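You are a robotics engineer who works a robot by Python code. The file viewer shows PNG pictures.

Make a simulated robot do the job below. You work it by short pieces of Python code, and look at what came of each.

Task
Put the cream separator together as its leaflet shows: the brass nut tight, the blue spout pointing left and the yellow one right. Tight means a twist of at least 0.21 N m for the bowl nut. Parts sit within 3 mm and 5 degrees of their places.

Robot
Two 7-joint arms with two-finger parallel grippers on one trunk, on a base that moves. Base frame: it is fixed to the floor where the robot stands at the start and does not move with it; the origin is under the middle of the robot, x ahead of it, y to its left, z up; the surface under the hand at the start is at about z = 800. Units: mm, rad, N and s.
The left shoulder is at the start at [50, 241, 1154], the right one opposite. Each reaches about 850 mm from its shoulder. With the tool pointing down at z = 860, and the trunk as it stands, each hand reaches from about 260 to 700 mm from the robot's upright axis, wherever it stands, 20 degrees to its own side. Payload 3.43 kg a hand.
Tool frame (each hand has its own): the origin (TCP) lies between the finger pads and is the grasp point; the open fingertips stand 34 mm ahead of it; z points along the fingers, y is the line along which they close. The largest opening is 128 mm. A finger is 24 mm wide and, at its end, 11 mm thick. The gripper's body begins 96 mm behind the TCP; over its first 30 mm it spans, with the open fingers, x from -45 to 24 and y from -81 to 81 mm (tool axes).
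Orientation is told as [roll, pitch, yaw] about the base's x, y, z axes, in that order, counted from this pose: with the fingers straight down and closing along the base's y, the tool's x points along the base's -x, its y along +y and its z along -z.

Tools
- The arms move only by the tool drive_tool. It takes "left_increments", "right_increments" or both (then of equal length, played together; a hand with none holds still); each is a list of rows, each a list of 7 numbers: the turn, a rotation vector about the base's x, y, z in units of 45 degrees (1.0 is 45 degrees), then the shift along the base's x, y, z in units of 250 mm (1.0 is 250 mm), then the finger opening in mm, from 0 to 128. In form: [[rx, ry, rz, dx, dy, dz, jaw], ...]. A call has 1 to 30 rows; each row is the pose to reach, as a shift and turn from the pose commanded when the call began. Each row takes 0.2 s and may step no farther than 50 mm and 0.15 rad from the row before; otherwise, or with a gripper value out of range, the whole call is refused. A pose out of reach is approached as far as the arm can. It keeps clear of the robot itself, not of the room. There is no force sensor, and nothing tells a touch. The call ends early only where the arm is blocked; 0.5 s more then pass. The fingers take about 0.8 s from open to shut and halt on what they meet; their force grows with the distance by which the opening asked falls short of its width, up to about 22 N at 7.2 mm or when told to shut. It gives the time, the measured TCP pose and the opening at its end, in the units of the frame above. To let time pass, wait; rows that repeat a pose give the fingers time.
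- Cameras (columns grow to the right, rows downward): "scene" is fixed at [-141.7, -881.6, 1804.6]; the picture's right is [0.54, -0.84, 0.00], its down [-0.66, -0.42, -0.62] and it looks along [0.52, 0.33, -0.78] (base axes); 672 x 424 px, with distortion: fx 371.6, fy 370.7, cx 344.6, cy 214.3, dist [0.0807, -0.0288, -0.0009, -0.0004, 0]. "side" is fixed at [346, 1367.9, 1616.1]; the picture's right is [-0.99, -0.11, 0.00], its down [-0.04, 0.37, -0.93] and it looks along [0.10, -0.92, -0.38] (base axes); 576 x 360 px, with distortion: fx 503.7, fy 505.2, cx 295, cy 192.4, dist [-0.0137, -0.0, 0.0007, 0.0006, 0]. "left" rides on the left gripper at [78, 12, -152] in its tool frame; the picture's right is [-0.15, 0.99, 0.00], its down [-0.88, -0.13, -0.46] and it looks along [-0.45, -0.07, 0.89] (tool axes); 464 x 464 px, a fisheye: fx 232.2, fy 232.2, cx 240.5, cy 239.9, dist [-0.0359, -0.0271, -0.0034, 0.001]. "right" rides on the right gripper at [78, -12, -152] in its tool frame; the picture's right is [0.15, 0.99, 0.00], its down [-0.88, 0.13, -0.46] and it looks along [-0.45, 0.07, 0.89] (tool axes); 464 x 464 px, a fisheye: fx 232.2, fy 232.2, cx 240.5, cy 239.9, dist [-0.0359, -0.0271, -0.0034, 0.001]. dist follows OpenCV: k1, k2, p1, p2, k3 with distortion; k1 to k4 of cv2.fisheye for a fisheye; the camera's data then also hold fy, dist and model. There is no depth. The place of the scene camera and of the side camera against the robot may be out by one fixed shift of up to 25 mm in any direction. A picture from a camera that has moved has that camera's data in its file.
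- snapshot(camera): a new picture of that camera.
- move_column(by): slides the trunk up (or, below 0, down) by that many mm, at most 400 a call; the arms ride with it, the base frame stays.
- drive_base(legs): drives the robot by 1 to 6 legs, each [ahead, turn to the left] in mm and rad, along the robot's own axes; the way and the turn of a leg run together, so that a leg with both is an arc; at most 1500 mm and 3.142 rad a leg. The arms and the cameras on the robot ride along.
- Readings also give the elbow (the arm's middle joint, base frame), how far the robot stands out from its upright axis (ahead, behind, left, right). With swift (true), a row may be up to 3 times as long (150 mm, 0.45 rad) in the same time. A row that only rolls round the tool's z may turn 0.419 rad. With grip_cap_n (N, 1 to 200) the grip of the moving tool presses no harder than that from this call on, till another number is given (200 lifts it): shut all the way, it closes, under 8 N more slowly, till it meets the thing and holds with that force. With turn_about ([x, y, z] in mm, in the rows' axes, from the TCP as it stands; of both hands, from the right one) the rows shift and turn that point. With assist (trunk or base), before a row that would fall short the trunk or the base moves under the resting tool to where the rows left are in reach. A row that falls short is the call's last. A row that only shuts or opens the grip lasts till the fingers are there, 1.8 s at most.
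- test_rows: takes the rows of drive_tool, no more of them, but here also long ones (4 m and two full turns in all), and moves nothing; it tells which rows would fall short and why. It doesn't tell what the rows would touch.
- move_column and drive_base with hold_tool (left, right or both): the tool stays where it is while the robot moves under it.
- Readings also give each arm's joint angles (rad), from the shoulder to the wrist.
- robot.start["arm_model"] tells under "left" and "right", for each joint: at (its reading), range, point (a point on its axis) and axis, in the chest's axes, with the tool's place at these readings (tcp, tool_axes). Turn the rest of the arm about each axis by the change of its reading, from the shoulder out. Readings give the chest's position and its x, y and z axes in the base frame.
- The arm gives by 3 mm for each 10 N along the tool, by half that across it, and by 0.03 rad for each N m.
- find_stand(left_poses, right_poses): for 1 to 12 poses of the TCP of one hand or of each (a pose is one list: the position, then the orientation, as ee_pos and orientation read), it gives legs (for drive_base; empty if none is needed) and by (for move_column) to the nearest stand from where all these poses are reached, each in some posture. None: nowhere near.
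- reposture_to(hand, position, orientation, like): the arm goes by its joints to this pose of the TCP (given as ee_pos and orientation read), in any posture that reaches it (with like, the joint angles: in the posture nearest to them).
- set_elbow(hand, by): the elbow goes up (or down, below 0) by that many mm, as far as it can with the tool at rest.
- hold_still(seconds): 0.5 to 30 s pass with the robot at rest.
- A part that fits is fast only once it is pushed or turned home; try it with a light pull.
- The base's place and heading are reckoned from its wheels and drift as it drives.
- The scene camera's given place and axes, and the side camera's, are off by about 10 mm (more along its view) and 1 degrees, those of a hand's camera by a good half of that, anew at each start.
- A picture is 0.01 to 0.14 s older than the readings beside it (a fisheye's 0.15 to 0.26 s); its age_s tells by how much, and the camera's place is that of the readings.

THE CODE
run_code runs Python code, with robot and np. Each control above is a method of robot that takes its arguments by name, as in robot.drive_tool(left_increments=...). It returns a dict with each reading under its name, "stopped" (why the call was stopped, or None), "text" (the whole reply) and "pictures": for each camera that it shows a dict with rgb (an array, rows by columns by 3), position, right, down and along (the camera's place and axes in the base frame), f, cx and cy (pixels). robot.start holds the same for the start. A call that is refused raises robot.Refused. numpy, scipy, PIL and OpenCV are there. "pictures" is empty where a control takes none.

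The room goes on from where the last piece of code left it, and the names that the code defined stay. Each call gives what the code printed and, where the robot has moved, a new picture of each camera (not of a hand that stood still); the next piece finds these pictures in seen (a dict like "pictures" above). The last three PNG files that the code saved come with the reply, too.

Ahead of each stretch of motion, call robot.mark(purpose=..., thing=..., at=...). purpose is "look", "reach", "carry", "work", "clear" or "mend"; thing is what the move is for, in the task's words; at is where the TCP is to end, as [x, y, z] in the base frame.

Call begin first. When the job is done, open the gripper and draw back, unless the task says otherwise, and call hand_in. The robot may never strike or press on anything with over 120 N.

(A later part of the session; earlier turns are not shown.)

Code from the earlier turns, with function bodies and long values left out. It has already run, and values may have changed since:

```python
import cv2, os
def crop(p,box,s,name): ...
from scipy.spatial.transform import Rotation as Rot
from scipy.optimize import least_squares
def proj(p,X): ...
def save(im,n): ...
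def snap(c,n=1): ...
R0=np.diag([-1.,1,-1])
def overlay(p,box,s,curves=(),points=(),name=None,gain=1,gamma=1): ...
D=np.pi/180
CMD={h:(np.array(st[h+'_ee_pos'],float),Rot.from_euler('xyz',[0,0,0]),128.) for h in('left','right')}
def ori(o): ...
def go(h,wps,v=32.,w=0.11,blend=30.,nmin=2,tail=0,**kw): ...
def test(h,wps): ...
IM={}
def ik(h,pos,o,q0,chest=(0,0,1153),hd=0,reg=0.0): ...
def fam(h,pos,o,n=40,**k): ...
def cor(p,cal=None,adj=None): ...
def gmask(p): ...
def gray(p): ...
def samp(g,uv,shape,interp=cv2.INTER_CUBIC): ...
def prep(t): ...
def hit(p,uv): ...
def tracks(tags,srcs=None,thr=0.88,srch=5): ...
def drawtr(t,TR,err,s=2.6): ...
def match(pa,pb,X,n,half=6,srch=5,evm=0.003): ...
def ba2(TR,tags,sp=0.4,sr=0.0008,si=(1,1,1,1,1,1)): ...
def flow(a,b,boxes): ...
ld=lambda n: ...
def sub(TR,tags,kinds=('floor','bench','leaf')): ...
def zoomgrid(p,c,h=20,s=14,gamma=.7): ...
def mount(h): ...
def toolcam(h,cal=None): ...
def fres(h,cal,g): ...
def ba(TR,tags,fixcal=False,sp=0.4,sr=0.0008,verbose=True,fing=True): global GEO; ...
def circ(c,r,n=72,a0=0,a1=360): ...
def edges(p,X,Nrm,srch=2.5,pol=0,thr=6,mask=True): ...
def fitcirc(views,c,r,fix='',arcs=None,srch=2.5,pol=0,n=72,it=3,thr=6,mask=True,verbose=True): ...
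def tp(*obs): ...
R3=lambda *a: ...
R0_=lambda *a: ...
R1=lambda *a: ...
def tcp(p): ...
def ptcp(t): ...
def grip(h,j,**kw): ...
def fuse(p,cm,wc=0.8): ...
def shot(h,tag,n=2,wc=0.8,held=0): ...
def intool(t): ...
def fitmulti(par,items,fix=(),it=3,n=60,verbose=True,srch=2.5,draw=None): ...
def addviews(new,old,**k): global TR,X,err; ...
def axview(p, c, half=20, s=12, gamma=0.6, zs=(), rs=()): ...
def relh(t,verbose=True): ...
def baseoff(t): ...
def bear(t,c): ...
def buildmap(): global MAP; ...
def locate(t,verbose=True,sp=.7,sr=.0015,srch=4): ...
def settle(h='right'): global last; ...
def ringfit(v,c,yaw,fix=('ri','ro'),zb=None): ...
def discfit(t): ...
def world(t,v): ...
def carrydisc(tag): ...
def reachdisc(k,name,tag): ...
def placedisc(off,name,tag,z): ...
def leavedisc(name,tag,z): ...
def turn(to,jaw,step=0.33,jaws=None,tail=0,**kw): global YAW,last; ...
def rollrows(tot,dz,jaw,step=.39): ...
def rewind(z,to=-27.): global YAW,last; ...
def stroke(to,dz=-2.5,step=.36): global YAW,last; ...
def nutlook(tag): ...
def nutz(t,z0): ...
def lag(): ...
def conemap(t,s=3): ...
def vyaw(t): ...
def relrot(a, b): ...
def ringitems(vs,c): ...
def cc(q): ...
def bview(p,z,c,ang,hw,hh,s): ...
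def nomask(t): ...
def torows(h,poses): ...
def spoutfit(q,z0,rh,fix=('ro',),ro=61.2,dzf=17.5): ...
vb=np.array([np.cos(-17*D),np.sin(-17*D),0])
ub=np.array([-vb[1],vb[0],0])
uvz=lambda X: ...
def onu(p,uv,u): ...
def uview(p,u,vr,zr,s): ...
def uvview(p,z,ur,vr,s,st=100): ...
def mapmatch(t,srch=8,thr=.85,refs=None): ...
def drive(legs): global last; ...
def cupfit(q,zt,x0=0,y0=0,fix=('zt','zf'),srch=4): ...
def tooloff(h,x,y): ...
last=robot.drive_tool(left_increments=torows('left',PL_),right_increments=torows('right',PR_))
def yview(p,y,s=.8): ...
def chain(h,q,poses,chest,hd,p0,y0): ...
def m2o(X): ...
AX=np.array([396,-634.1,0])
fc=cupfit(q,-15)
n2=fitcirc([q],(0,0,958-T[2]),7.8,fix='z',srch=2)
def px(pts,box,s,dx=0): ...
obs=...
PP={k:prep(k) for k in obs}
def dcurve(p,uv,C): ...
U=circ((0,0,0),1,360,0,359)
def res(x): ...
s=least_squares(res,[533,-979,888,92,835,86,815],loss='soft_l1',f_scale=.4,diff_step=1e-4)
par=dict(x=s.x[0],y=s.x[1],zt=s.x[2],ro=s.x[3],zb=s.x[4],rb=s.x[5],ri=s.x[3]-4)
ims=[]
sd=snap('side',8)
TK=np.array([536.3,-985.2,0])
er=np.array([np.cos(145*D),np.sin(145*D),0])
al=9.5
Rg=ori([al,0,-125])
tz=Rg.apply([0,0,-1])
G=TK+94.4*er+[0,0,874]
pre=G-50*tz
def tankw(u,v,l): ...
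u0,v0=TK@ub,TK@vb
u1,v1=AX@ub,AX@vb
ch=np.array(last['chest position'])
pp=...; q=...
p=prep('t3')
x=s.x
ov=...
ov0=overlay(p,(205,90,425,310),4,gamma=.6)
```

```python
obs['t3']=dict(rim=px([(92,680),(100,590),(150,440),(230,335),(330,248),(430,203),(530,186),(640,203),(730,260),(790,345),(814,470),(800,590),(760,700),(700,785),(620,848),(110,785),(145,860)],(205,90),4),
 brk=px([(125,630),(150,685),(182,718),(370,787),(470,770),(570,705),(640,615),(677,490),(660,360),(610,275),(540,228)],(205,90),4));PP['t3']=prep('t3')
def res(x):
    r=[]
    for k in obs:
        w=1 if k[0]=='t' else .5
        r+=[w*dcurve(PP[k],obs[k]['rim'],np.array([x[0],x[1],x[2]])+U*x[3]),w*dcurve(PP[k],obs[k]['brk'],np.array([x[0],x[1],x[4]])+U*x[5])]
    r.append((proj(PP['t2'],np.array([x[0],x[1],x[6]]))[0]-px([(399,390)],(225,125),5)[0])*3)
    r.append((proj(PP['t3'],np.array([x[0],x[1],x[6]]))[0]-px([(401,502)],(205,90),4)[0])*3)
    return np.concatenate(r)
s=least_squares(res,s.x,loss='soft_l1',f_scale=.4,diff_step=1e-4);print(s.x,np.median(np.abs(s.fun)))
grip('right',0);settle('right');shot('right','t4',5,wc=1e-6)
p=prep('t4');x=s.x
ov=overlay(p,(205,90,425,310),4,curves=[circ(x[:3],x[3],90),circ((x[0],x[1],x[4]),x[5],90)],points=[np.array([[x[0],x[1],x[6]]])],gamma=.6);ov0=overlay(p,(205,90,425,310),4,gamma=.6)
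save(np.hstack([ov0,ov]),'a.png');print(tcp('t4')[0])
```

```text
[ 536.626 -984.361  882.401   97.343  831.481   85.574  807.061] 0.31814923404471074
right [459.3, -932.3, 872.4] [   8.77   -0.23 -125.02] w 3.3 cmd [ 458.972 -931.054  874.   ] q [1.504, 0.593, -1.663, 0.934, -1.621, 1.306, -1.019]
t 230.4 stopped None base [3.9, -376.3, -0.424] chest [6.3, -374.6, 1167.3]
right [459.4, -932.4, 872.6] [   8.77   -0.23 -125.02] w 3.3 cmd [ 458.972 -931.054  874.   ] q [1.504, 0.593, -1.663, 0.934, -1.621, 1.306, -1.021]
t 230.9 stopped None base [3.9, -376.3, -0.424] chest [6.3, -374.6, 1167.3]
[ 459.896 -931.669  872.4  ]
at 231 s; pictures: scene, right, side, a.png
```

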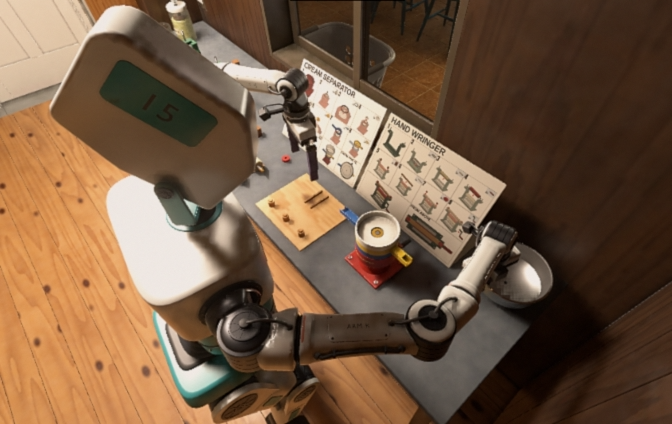

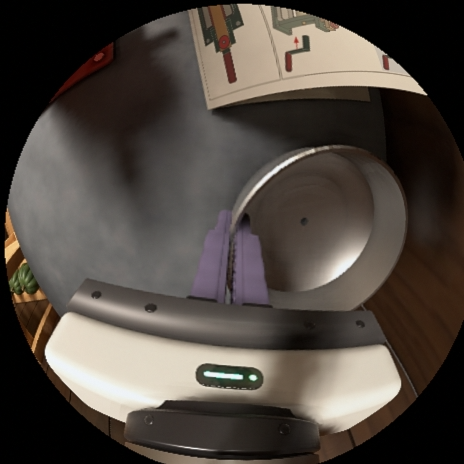

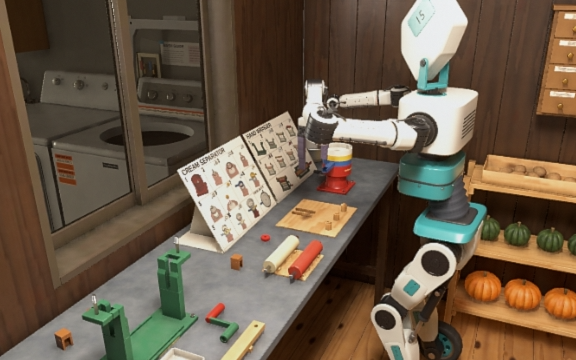

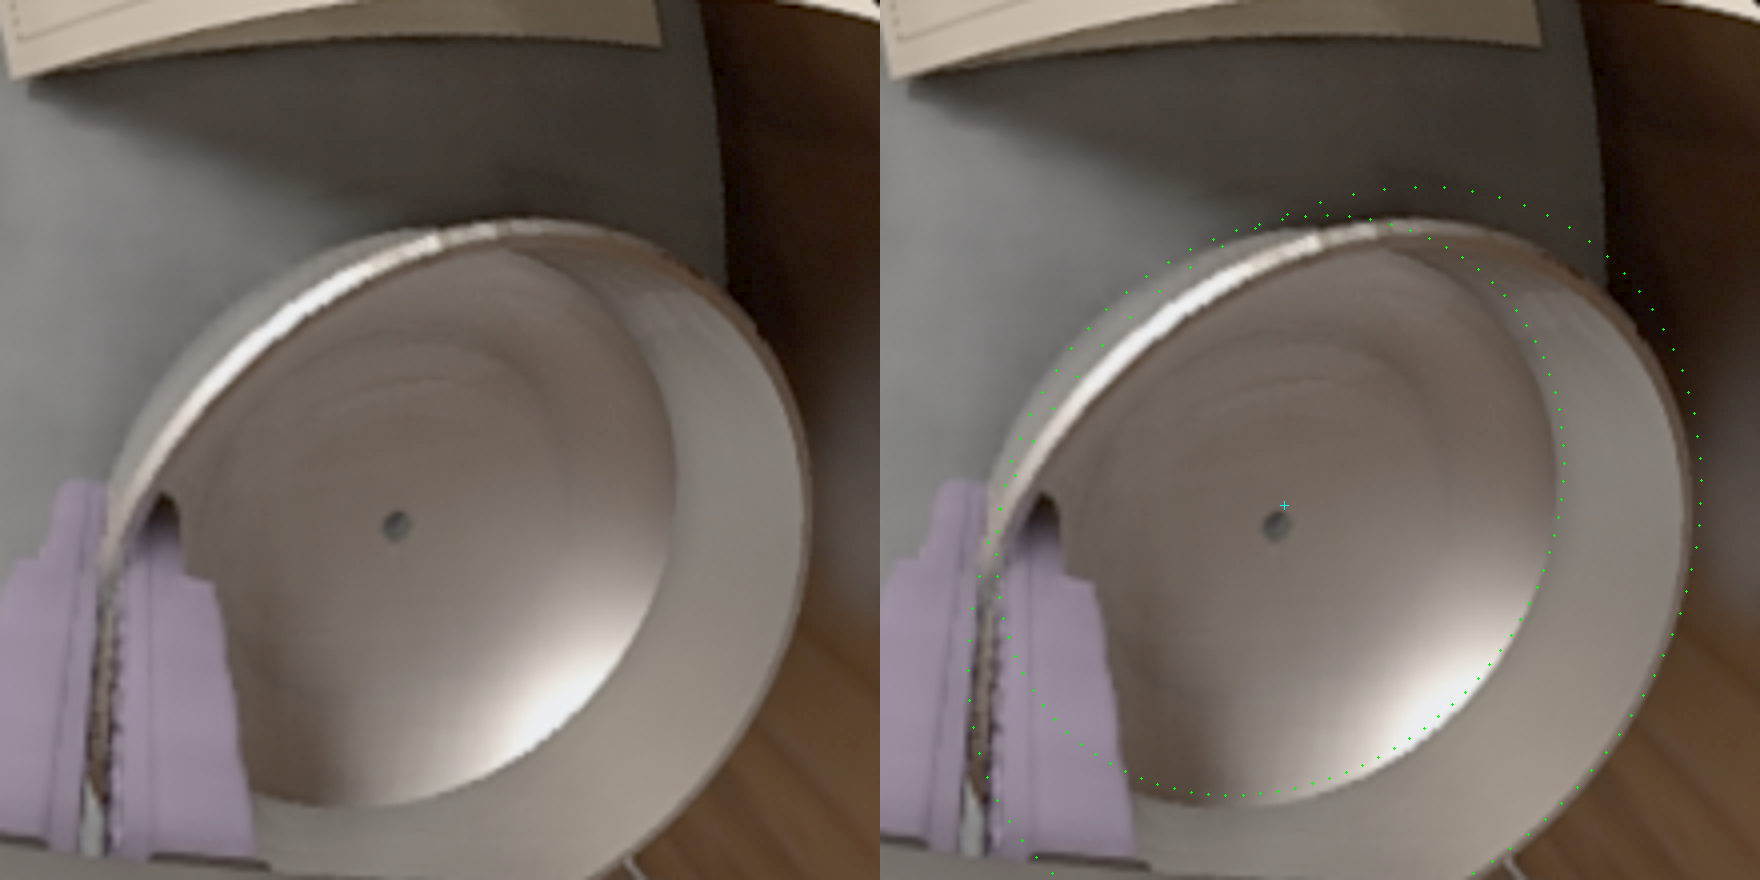

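```python
TM=dict(zt=82.4,ro=97.3,zb=31.5,rb=85.6,zh=7.0)
def tankR(x): return Rot.from_euler('xy',x[3:5],degrees=True)
def holeuv(p,uv,r=7):
    g=p['rgb'].astype(float).mean(2);u,v=np.round(uv).astype(int)
    for k in range(3):
        w=g[v-r:v+r+1,u-r:u+r+1];yy,xx=np.mgrid[-r:r+1,-r:r+1];rr=np.hypot(xx,yy);b=(rr>r-1.5)&(rr<=r+.5)
        A=np.c_[np.ones(b.sum()),xx[b],yy[b]];co=np.linalg.lstsq(A,w[b],rcond=None)[0];d=np.abs(w-(co[0]+co[1]*xx+co[2]*yy))*(rr<r-1.5)
        d=np.clip(d-.25*d.max(),0,.3*d.max());c=np.array([u+(d*xx).sum()/d.sum(),v+(d*yy).sum()/d.sum()]);u,v=np.round(c).astype(int)
    return c
def tankfit(t,x0,hole=True,name=None,srch=(3,2,1.5,1.2)):
    q=intool(t);x=np.array(x0,float)
    def pts(x,z,r,Uc): return x[:3]+tankR(x).apply(Uc*r+[0,0,z])
    items=[('zt','ro',(15,150)),('zb','rb',(-25,130))]
    for sr in srch:
        E=[]
        for zn,rn,arc in items:
            Uc=circ((0,0,0),1,70,*arc);e,n2,ok=edges(q,pts(x,TM[zn],TM[rn],Uc),Uc,sr,0,3,False);E.append((zn,rn,Uc[ok],e[ok],n2[ok]))
        Uc=circ((0,0,0),1,40,185,245);e,n2,ok=edges(q,pts(x,TM['zt'],TM['ro'],Uc),Uc,min(sr,2),-1,3,False);E.append(('zt','ro',Uc[ok],e[ok],n2[ok]))
        hu=holeuv(q,proj(q,x[:3]+tankR(x).apply([0,0,TM['zh']]))[0]) if hole else None
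        def res(y,split=False):
            r=[np.sum((proj(q,pts(y,TM[zn],TM[rn],Uc))-e)*n2,1) for zn,rn,Uc,e,n2 in E]
            if hole: r.append(np.repeat(proj(q,y[:3]+tankR(y).apply([0,0,TM['zh']]))[0]-hu,8))
            r.append(np.repeat((pinch(y)-PIN)*.5,8) if PIN is not None else np.zeros(1))
            return r if split else np.concatenate(r)
        s_=least_squares(res,x,loss='cauchy',f_scale=.4);x=s_.x
    T,Rt=tcp(t);ax=Rt@R0@tankR(x).apply([0,0,1.])
    print(t,'in hand',x.round(2),'pinch',round(pinch(x),2),[(len(r),round(float(np.median(r)),2)) for r in res(x,True) if len(r)],'mad',round(float(np.median(np.abs(s_.fun))),2),'\n   foot',world(t,x).round(1),'axis lean deg',(ax[:2]/D).round(2))
    if name: overlay(q,(205,90,425,320),4,curves=[pts(x,TM['zt'],TM['ro'],circ((0,0,0),1,90)),pts(x,TM['zb'],TM['rb'],circ((0,0,0),1,90))],points=[x[None,:3]+tankR(x).apply([0,0,TM['zh']])],gamma=.6,name=name)
    return x
def pinch(x):
    l=tankR(x).inv().apply(np.array([0,0,-12.])-x[:3]);return np.hypot(l[0],l[1])-np.interp(l[2],[31.5,82.4],[87.4,95.4])
PIN=None
T,Rt=tcp('t3');f0=R0@Rt.T@(np.array([s.x[0],s.x[1],800])-T);print(f0)
k3=tankfit('t3',np.r_[f0,-9.1,0],name='a.png')
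k4=tankfit('t4',k3+[6,-1,0,.3,0],name='b.png')
```

```text
[ -1.556  80.237 -86.899]
t3 in hand [ -1.    80.98 -88.61  -8.96   0.15] pinch -0.43 [(33, -0.11), (57, 0.11), (40, -0.0), (16, -0.13), (1, 0.0)] mad 0.14 
   foot [ 537.1 -985.4  798.4] axis lean deg [-0.14  0.2 ]
t4 in hand [  5.14  80.43 -86.12  -7.66   0.82] pinch -2.5 [(48, -0.09), (66, 0.1), (40, 0.02), (16, -0.08), (1, 0.0)] mad 0.14 
   foot [ 532.5 -989.3  799.5] axis lean deg [-1.18  0.14]
at 231 s; pictures: a.png, b.png
```

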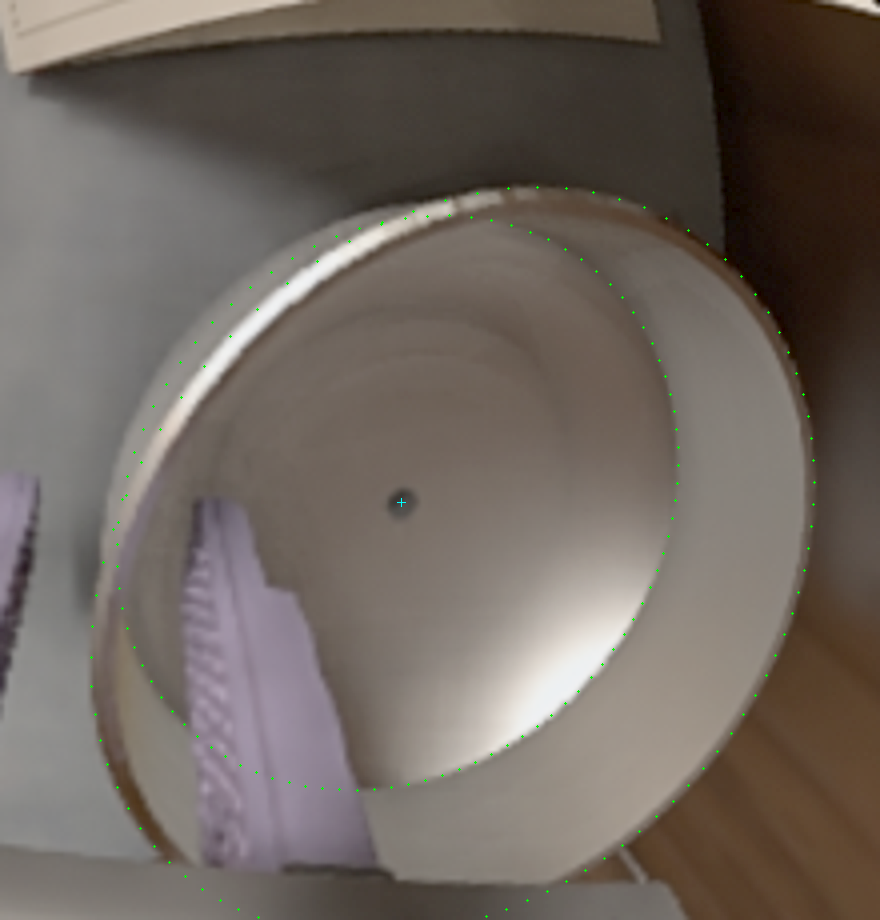

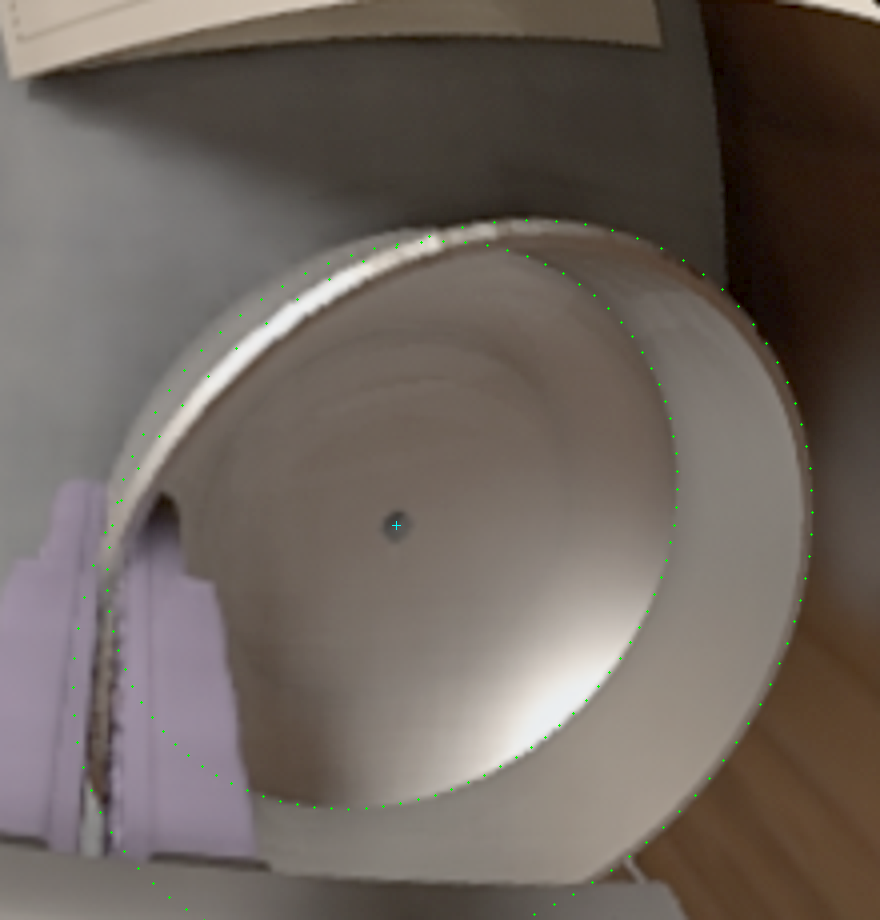

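```python
Pl=np.r_[AX[:2],974.4]-Rg.apply(k4[:3]);print(Pl)
robot.mark(purpose='carry',thing='steel tank',at=[float(x) for x in Pl])
go('right',[(tankw(u0,v0,35),Rg,0),(tankw(u0,770,85),Rg,0)],v=18,blend=15)
settle('right');shot('right','t5',5,wc=1e-6)
k5=tankfit('t5',k4,name='a.png')
```

```text
[ 322.324 -576.231 1046.068]
right [427.8, -923.6, 960.7] [   9.05   -0.06 -125.08] w 3.3 cmd [ 429.412 -922.017  959.   ] q [1.655, 0.735, -1.63, 1.183, -1.607, 1.464, -0.927]
t 233.0 stopped None base [3.9, -376.3, -0.424] chest [6.2, -374.5, 1167.3]
right [429.3, -924.2, 959.5] [   9.05   -0.23 -124.96] w 3.3 cmd [ 429.412 -922.017  959.   ] q [1.655, 0.735, -1.632, 1.182, -1.609, 1.464, -0.927]
t 233.5 stopped None base [3.9, -376.3, -0.424] chest [6.3, -374.6, 1167.3]
t5 in hand [  4.97  80.17 -85.9   -7.77   0.9 ] pinch -2.62 [(33, -0.06), (67, 0.04), (40, 0.02), (16, 0.06), (1, 0.0)] mad 0.12 
   foot [ 502.9 -980.8  886.4] axis lean deg [-1.47  0.2 ]
at 233 s; pictures: scene, right, side, a.png
```

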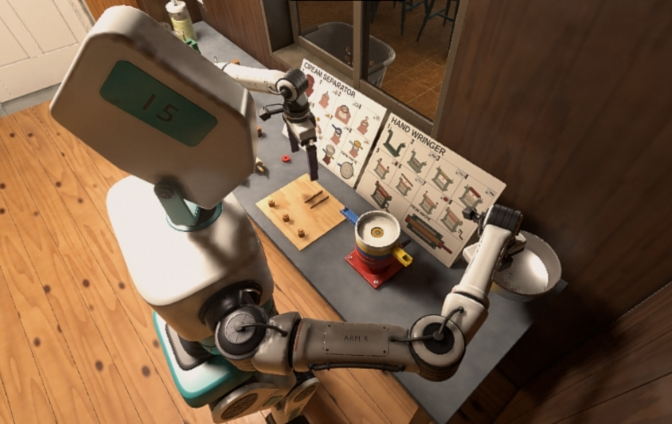

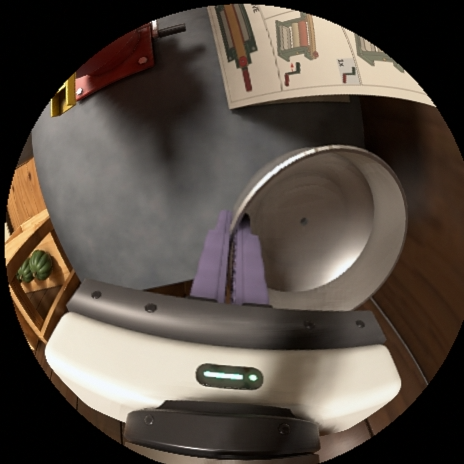

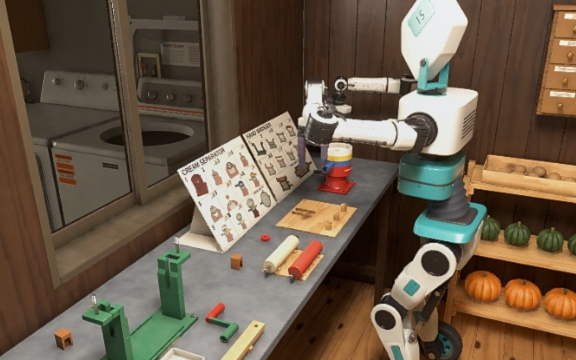

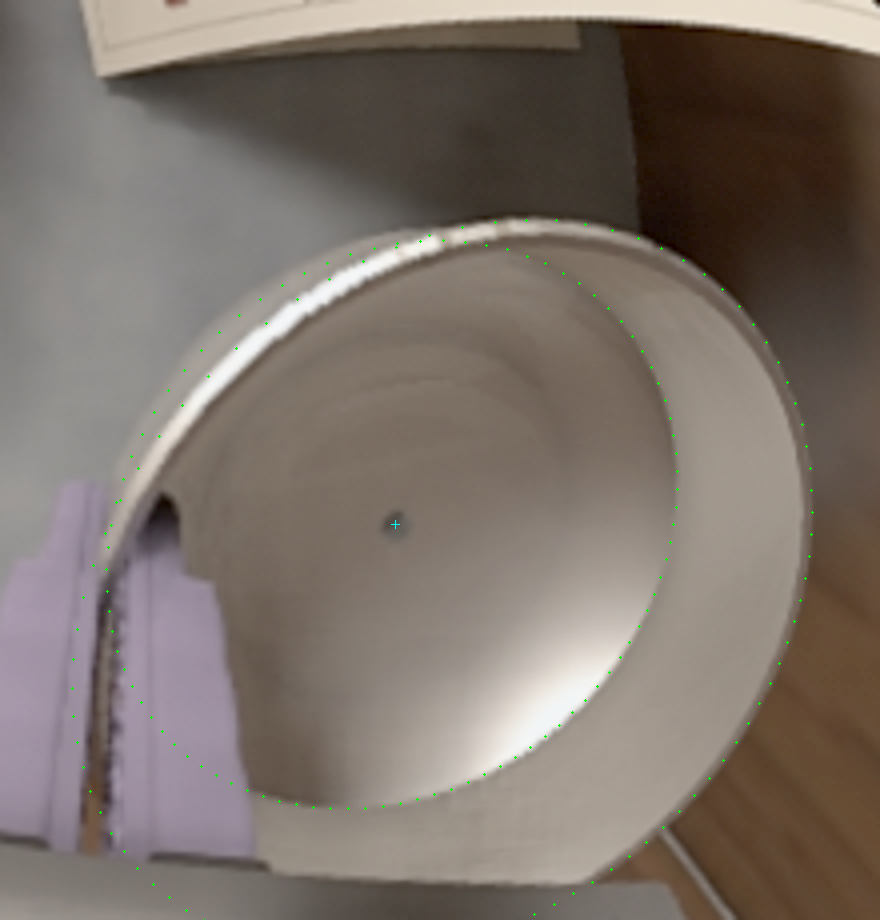

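```python
PIN=0
k4p=tankfit('t4',k4+[0,1.5,0,0,0],srch=(2,1.5,1.5,1.2));k5p=tankfit('t5',k4p,name='a.png',srch=(2,1.5,1.5,1.2))
PIN=None
k5q=tankfit('t5',k5p,srch=(1.2,1.2))
a=overlay(intool('t3'),(205,190,285,310),7,gamma=.6,curves=[np.array([[0,0,z] for z in range(-34,80,4)],float),np.array([[x,0,-7] for x in range(-20,21,4)],float)])
b=overlay(intool('t5'),(205,190,285,310),7,gamma=.6,curves=[np.array([[0,0,z] for z in range(-34,80,4)],float),np.array([[x,0,-7] for x in range(-20,21,4)],float)])
c_=overlay(intool('t5'),(205,190,285,310),7,gamma=.6,curves=[k5p[:3]+tankR(k5p).apply(circ((0,0,82.4),r,360)) for r in(97.3,93.5)])
save(np.hstack([a,b,c_]),'b.png')
```

```text
t4 in hand [  5.18  80.54 -86.26  -7.65   0.79] pinch -2.41 [(48, -0.11), (69, 0.1), (40, 0.03), (16, -0.06), (8, -1.2)] mad 0.15 
   foot [ 532.6 -989.4  799.4] axis lean deg [-1.17  0.18]
t5 in hand [  5.01  80.29 -86.    -7.75   0.86] pinch -2.53 [(39, -0.11), (67, 0.05), (40, -0.0), (16, 0.09), (8, -1.27)] mad 0.14 
   foot [ 503.  -980.9  886.3] axis lean deg [-1.47  0.24]
t5 in hand [  4.96  80.14 -85.82  -7.76   0.91] pinch -2.67 [(42, -0.08), (66, 0.06), (40, 0.03), (16, 0.06), (1, 0.0)] mad 0.14 
   foot [ 502.9 -980.7  886.5] axis lean deg [-1.49  0.19]
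at 233 s; pictures: a.png, b.png
```

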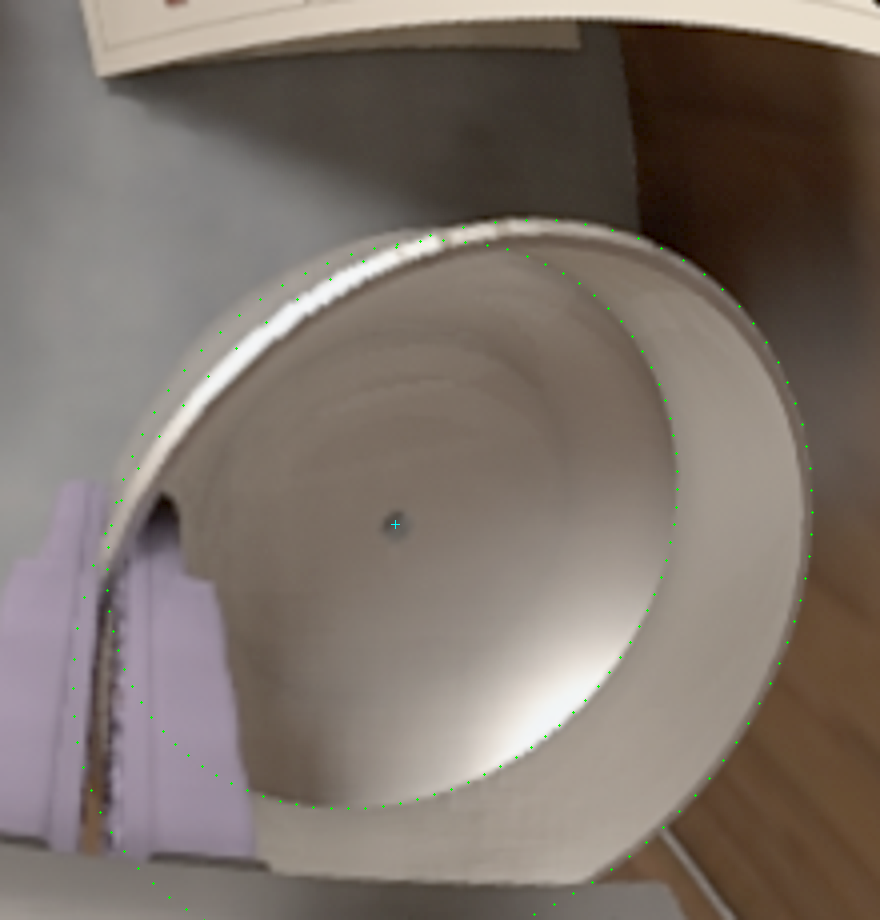

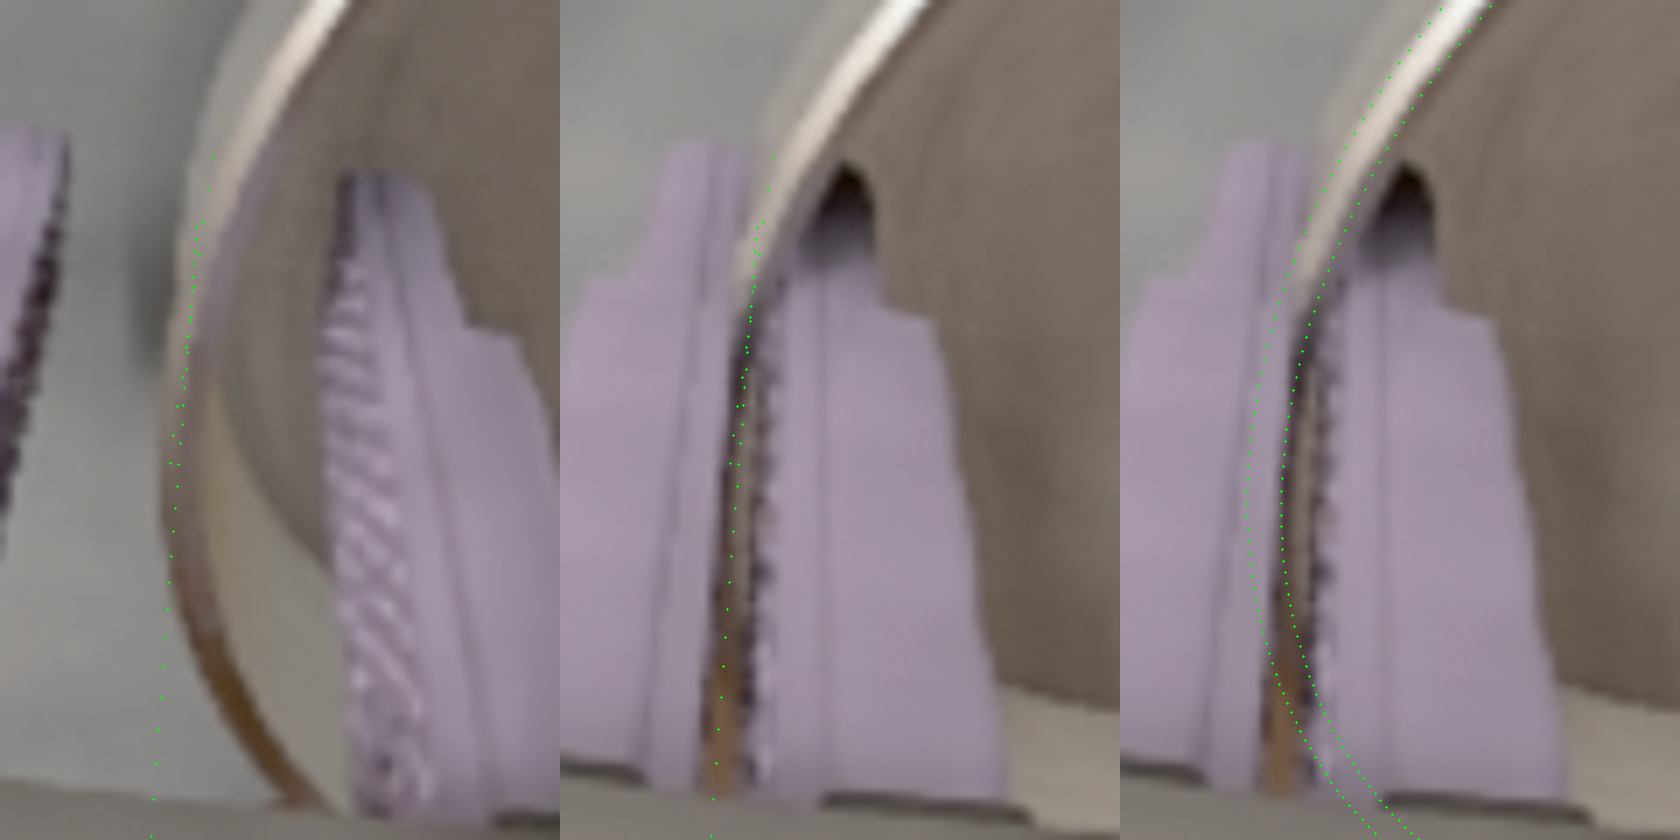

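```python
Rg2=Rot.from_euler('y',1.35*D)*Rg;Rm=Rg2*Rot.from_euler('x',-0.45*D)
fo=Rm.apply(k5[:3]);print(fo)
def footw(u,v,z): return ub*u+vb*v+[0,0,z]-fo
go('right',[(footw(-765,690,965),Rg2,0),(footw(-690,610,1014),Rg2,0),(footw(u1,v1,1014),Rg2,0),(footw(u1,v1,989),Rg2,0)],v=24,blend=20)
settle('right');settle('right');shot('right','t6',5,wc=.5)
k6=tankfit('t6',k5)
shot('left','c4',6)
try: locate('c4',sp=1.5,sr=.003)
except Exception as e: print(e)
p=prep('c4');a=axview(p,(AX[0],AX[1],990),half=110,s=4.5,gamma=.8)
save(a,'a.png');sc=snap('scene',6);crop(sc,(330,170,440,290),8,'b.png');sd=snap('side',8);crop(sd,(300,110,380,190),11,'c.png')
```

```text
[ 71.351 -57.235 -73.925]
right [324.9, -576.8, 1063.7] [   8.25   -0.74 -125.25] w 3.3 cmd [ 324.649 -576.865 1062.925] q [1.93, 0.407, -1.508, 1.965, -1.326, 1.67, 0.192]
t 238.3 stopped None base [3.9, -376.3, -0.424] chest [7.4, -374.2, 1167.9]
right [324.9, -576.7, 1063.8] [   8.25   -0.8  -125.08] w 3.3 cmd [ 324.649 -576.865 1062.925] q [1.93, 0.405, -1.508, 1.965, -1.326, 1.67, 0.192]
t 238.8 stopped None base [3.9, -376.3, -0.424] chest [7.4, -374.2, 1167.9]
right [324.9, -576.6, 1063.9] [   8.25   -0.8  -125.08] w 3.3 cmd [ 324.649 -576.865 1062.925] q [1.93, 0.405, -1.508, 1.965, -1.326, 1.67, 0.192]
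t 239.3 stopped None base [3.9, -376.3, -0.424] chest [7.4, -374.2, 1167.9]
t6 in hand [  5.38  80.62 -86.6   -7.52   0.82] pinch -2.49 [(54, -0.05), (68, 0.02), (40, -0.02), (16, 0.63), (1, 0.0)] mad 0.2 
   foot [ 396.6 -634.4  989.1] axis lean deg [-0.67  0.38]
c4 n 78 adj [-0.055  0.097 -0.101  0.389  0.118  0.65 ] mad 0.09 tcp from camera [ 471.384 -334.886 1038.774] [ -0.033  -0.048 -30.12 ]
at 239 s; pictures: scene, right, side, a.png, b.png, c.png
```

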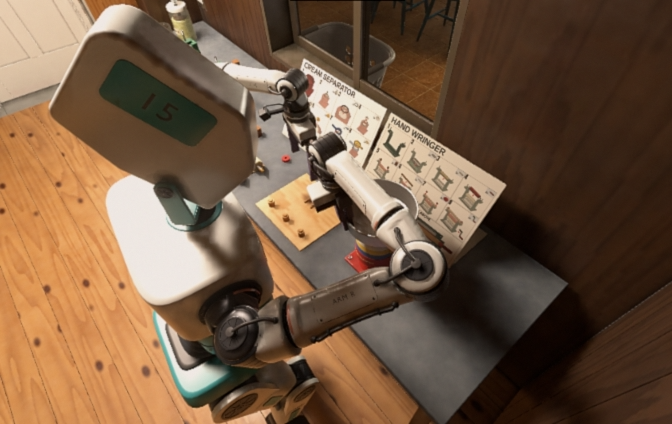

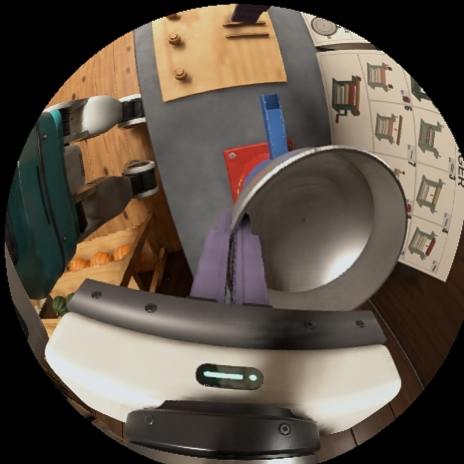

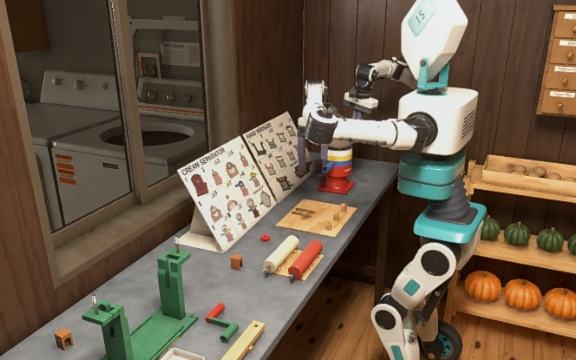

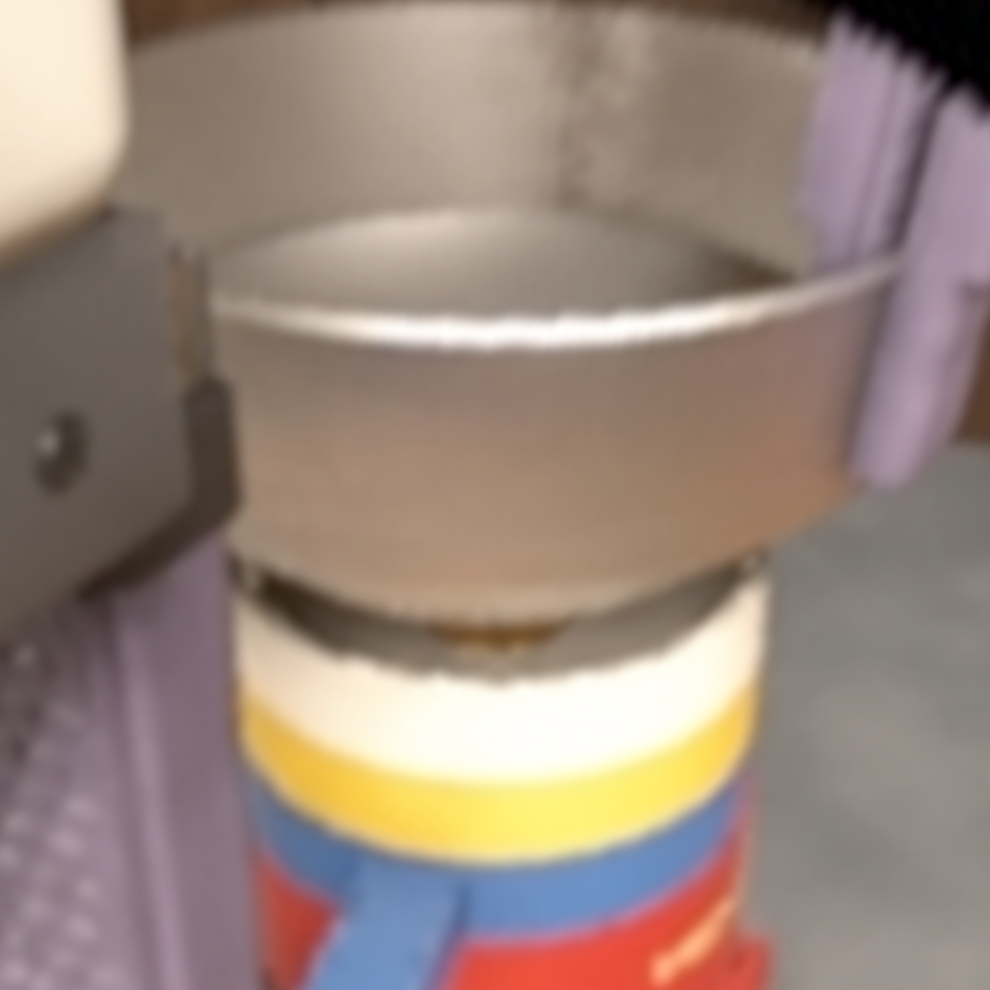

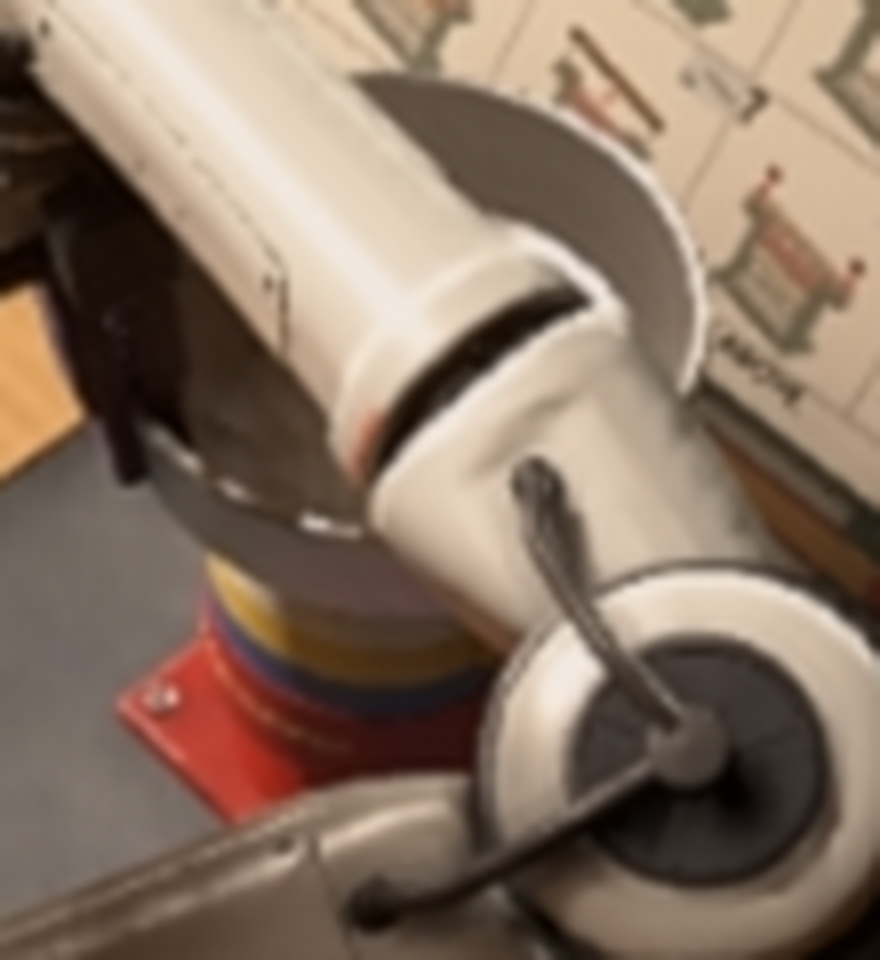

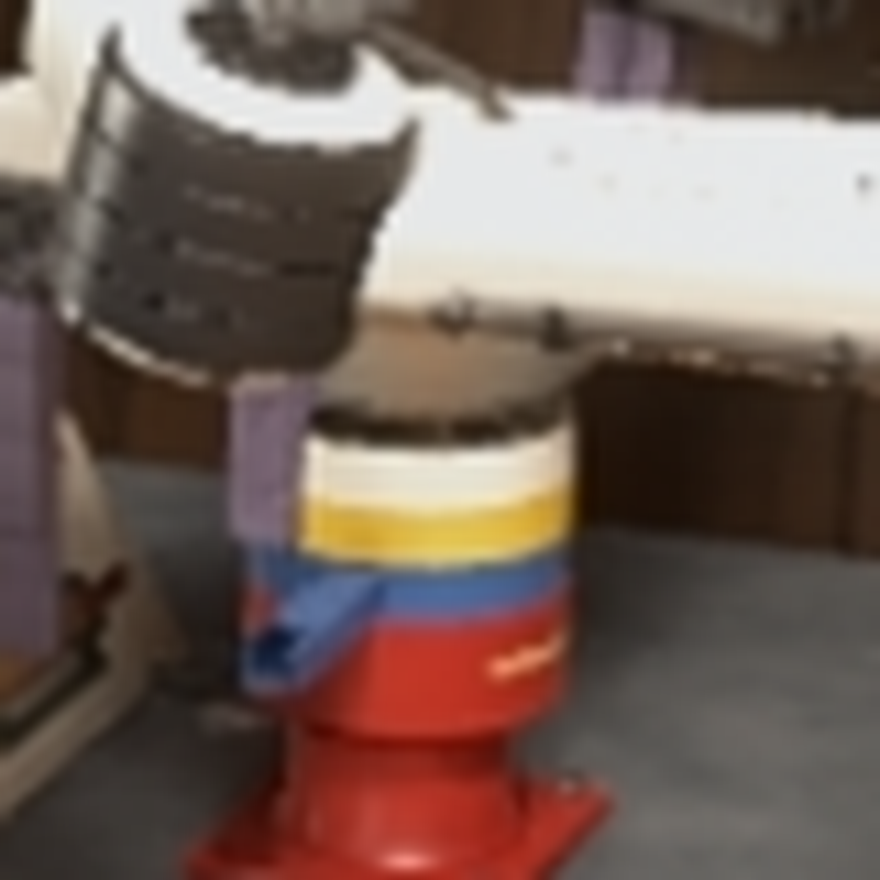

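```python
def masktank(t):
    m=gmask(IM[t]);cv2.ellipse(m,(320,235),(100,98),0,0,360,0,-1);cv2.rectangle(m,(220,0),(280,35),0,-1);IM[t]['_m']=m
masktank('t6');locate('t6',sp=1.2,sr=.002)
k6=tankfit('t6',k5,hole=False)
T,Rt=tcp('t6')
def tw(t,k,X): 
    T,Rt=tcp(t);return T+(k[:3]+tankR(k).apply(X))@(Rt@R0).T
print('k5 foot',world('t6',k5))
p=prep('c4')
cs=[tw('t6',k5,circ((0,0,82.4),97.3,120)),tw('t6',k5,circ((0,0,31.5),85.6,60,200,330)),tw('t6',k5,circ((0,0,30),89,60,0,175)),tw('t6',k5,circ((0,0,0),55.3,60,0,175)),circ((AX[0],AX[1],980.4),60.7,60,0,175),circ((AX[0],AX[1],958.4),60.7,60,0,175)]
save(axview(p,(AX[0],AX[1],1000),half=115,s=4.5,gamma=.8,rs=cs),'a.png')
for t in('c3','c4'):
    print(t);fitmulti(dict(x=AX[0],y=AX[1],z1=936.3,z2=958.4,z0=914.4,r=60.7),[(t,'z1','r',(20,160),0),(t,'z2','r',(20,160),0),(t,'z0','r',(100,150),0)],fix=('r','z2'),srch=1.5)
print(world('c2',(fc['x'],fc['y'],-15)),world('c2',n2))
```

```text
t6 n 33 adj [ 0.148 -0.034 -0.082  1.084  0.487  0.586] mad 0.06 tcp from camera [ 325.335 -577.744 1063.221] [   8.384   -0.868 -125.166]
t6 in hand [  5.52  80.95 -86.97  -7.46   0.7 ] pinch -2.25 [(54, -0.06), (69, 0.04), (40, -0.01), (1, 0.0)] mad 0.16 
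   foot [ 397.3 -636.6  989.1] axis lean deg [-0.66  0.67]
k5 foot [ 396.911 -635.611  990.009]
c3
{'x': 396.63, 'y': -633.97, 'z1': 937.19, 'z2': 958.4, 'z0': 915.33, 'r': 60.7} [(24, 0.01), (25, -0.04), (16, 0.07)] mad 0.11
c4
{'x': 396.09, 'y': -633.45, 'z1': 937.42, 'z2': 958.4, 'z0': 915.36, 'r': 60.7} [(24, 0.01), (24, -0.0), (16, 0.01)] mad 0.09
[ 397.202 -634.174  979.255] [ 396.613 -634.172  957.996]
at 239 s; pictures: a.png
```

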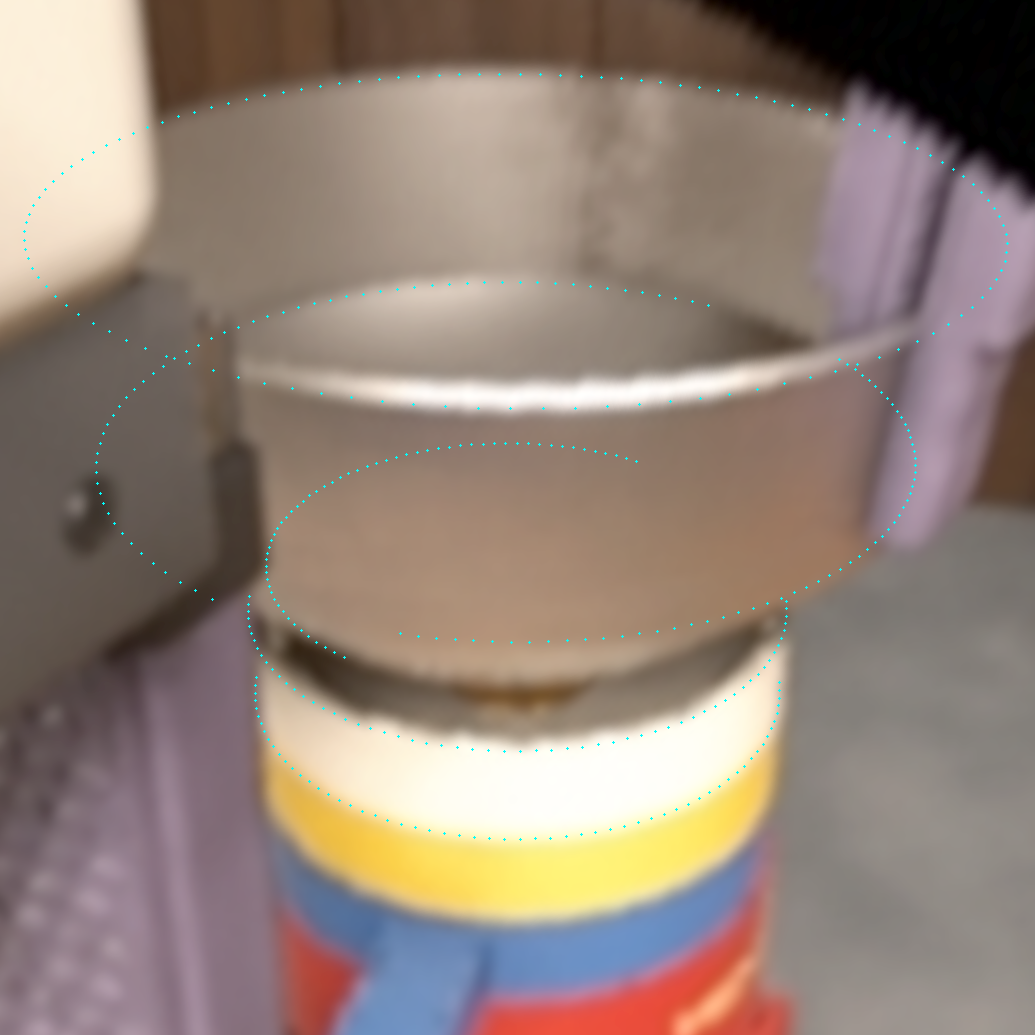

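```python
dR=Rot.from_rotvec(np.array([0.35,0.35,0])*D);Rg3=dR*Rg2;p0=CMD['right'][0]
p1=p0+fo-dR.apply(fo)+[-0.1,1.3,0]
robot.mark(purpose='carry',thing='steel tank',at=[float(p1[0]),float(p1[1]),float(p1[2]-15.5)])
go('right',[(p1-[0,0,4],Rg3,0),(p1-[0,0,16.5],Rg3,0)],v=4,blend=1,tail=1)
settle('right');shot('right','t7',5,wc=1e-6);masktank('t7');locate('t7',sp=1.5,sr=.002)
k7=tankfit('t7',k5,hole=False);print('k5 foot',world('t7',k5))
shot('left','c5',6);locate('c5',sp=1.5,sr=.003);p=prep('c5')
cs=[tw('t7',k5,circ((0,0,82.4),97.3,120)),tw('t7',k5,circ((0,0,31.5),85.6,90)),circ((AX[0],AX[1],958.4),60.7,60,0,175)]
save(axview(p,(AX[0],AX[1],1000),half=115,s=4.5,gamma=.8,rs=cs),'a.png')
sd=snap('side',8);crop(sd,(300,110,380,190),11,'c.png')
```

```text
right [324.8, -577.9, 1048.2] [   7.73   -0.86 -125.13] w 3.3 cmd [ 325.003 -576.019 1047.208] q [1.901, 0.408, -1.529, 1.977, -1.353, 1.649, 0.195]
t 240.7 stopped None base [3.9, -376.3, -0.424] chest [7.2, -374.0, 1167.9]
right [324.8, -577.9, 1048.2] [   7.73   -0.86 -125.13] w 3.3 cmd [ 325.003 -576.019 1047.208] q [1.902, 0.408, -1.529, 1.976, -1.353, 1.649, 0.195]
t 241.2 stopped None base [3.9, -376.3, -0.424] chest [7.3, -374.1, 1167.9]
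t7 n 29 adj [ 0.089 -0.031 -0.054  1.041  0.075  0.792] mad 0.06 tcp from camera [ 325.785 -578.084 1047.405] [   7.784   -0.937 -125.187]
t7 in hand [  5.52  80.98 -86.99  -7.47   0.66] pinch -2.21 [(48, -0.05), (68, 0.04), (40, 0.03), (1, 0.0)] mad 0.13 
   foot [ 397.1 -636.6  972.3] axis lean deg [-0.09  0.41]
k5 foot [ 396.649 -635.616  973.243]
c5 n 77 adj [-0.031  0.103 -0.111  0.454 -0.092  0.554] mad 0.09 tcp from camera [ 471.205 -334.75  1038.762] [ -0.038  -0.07  -30.135]
at 241 s; pictures: scene, right, side, a.png, c.png
```

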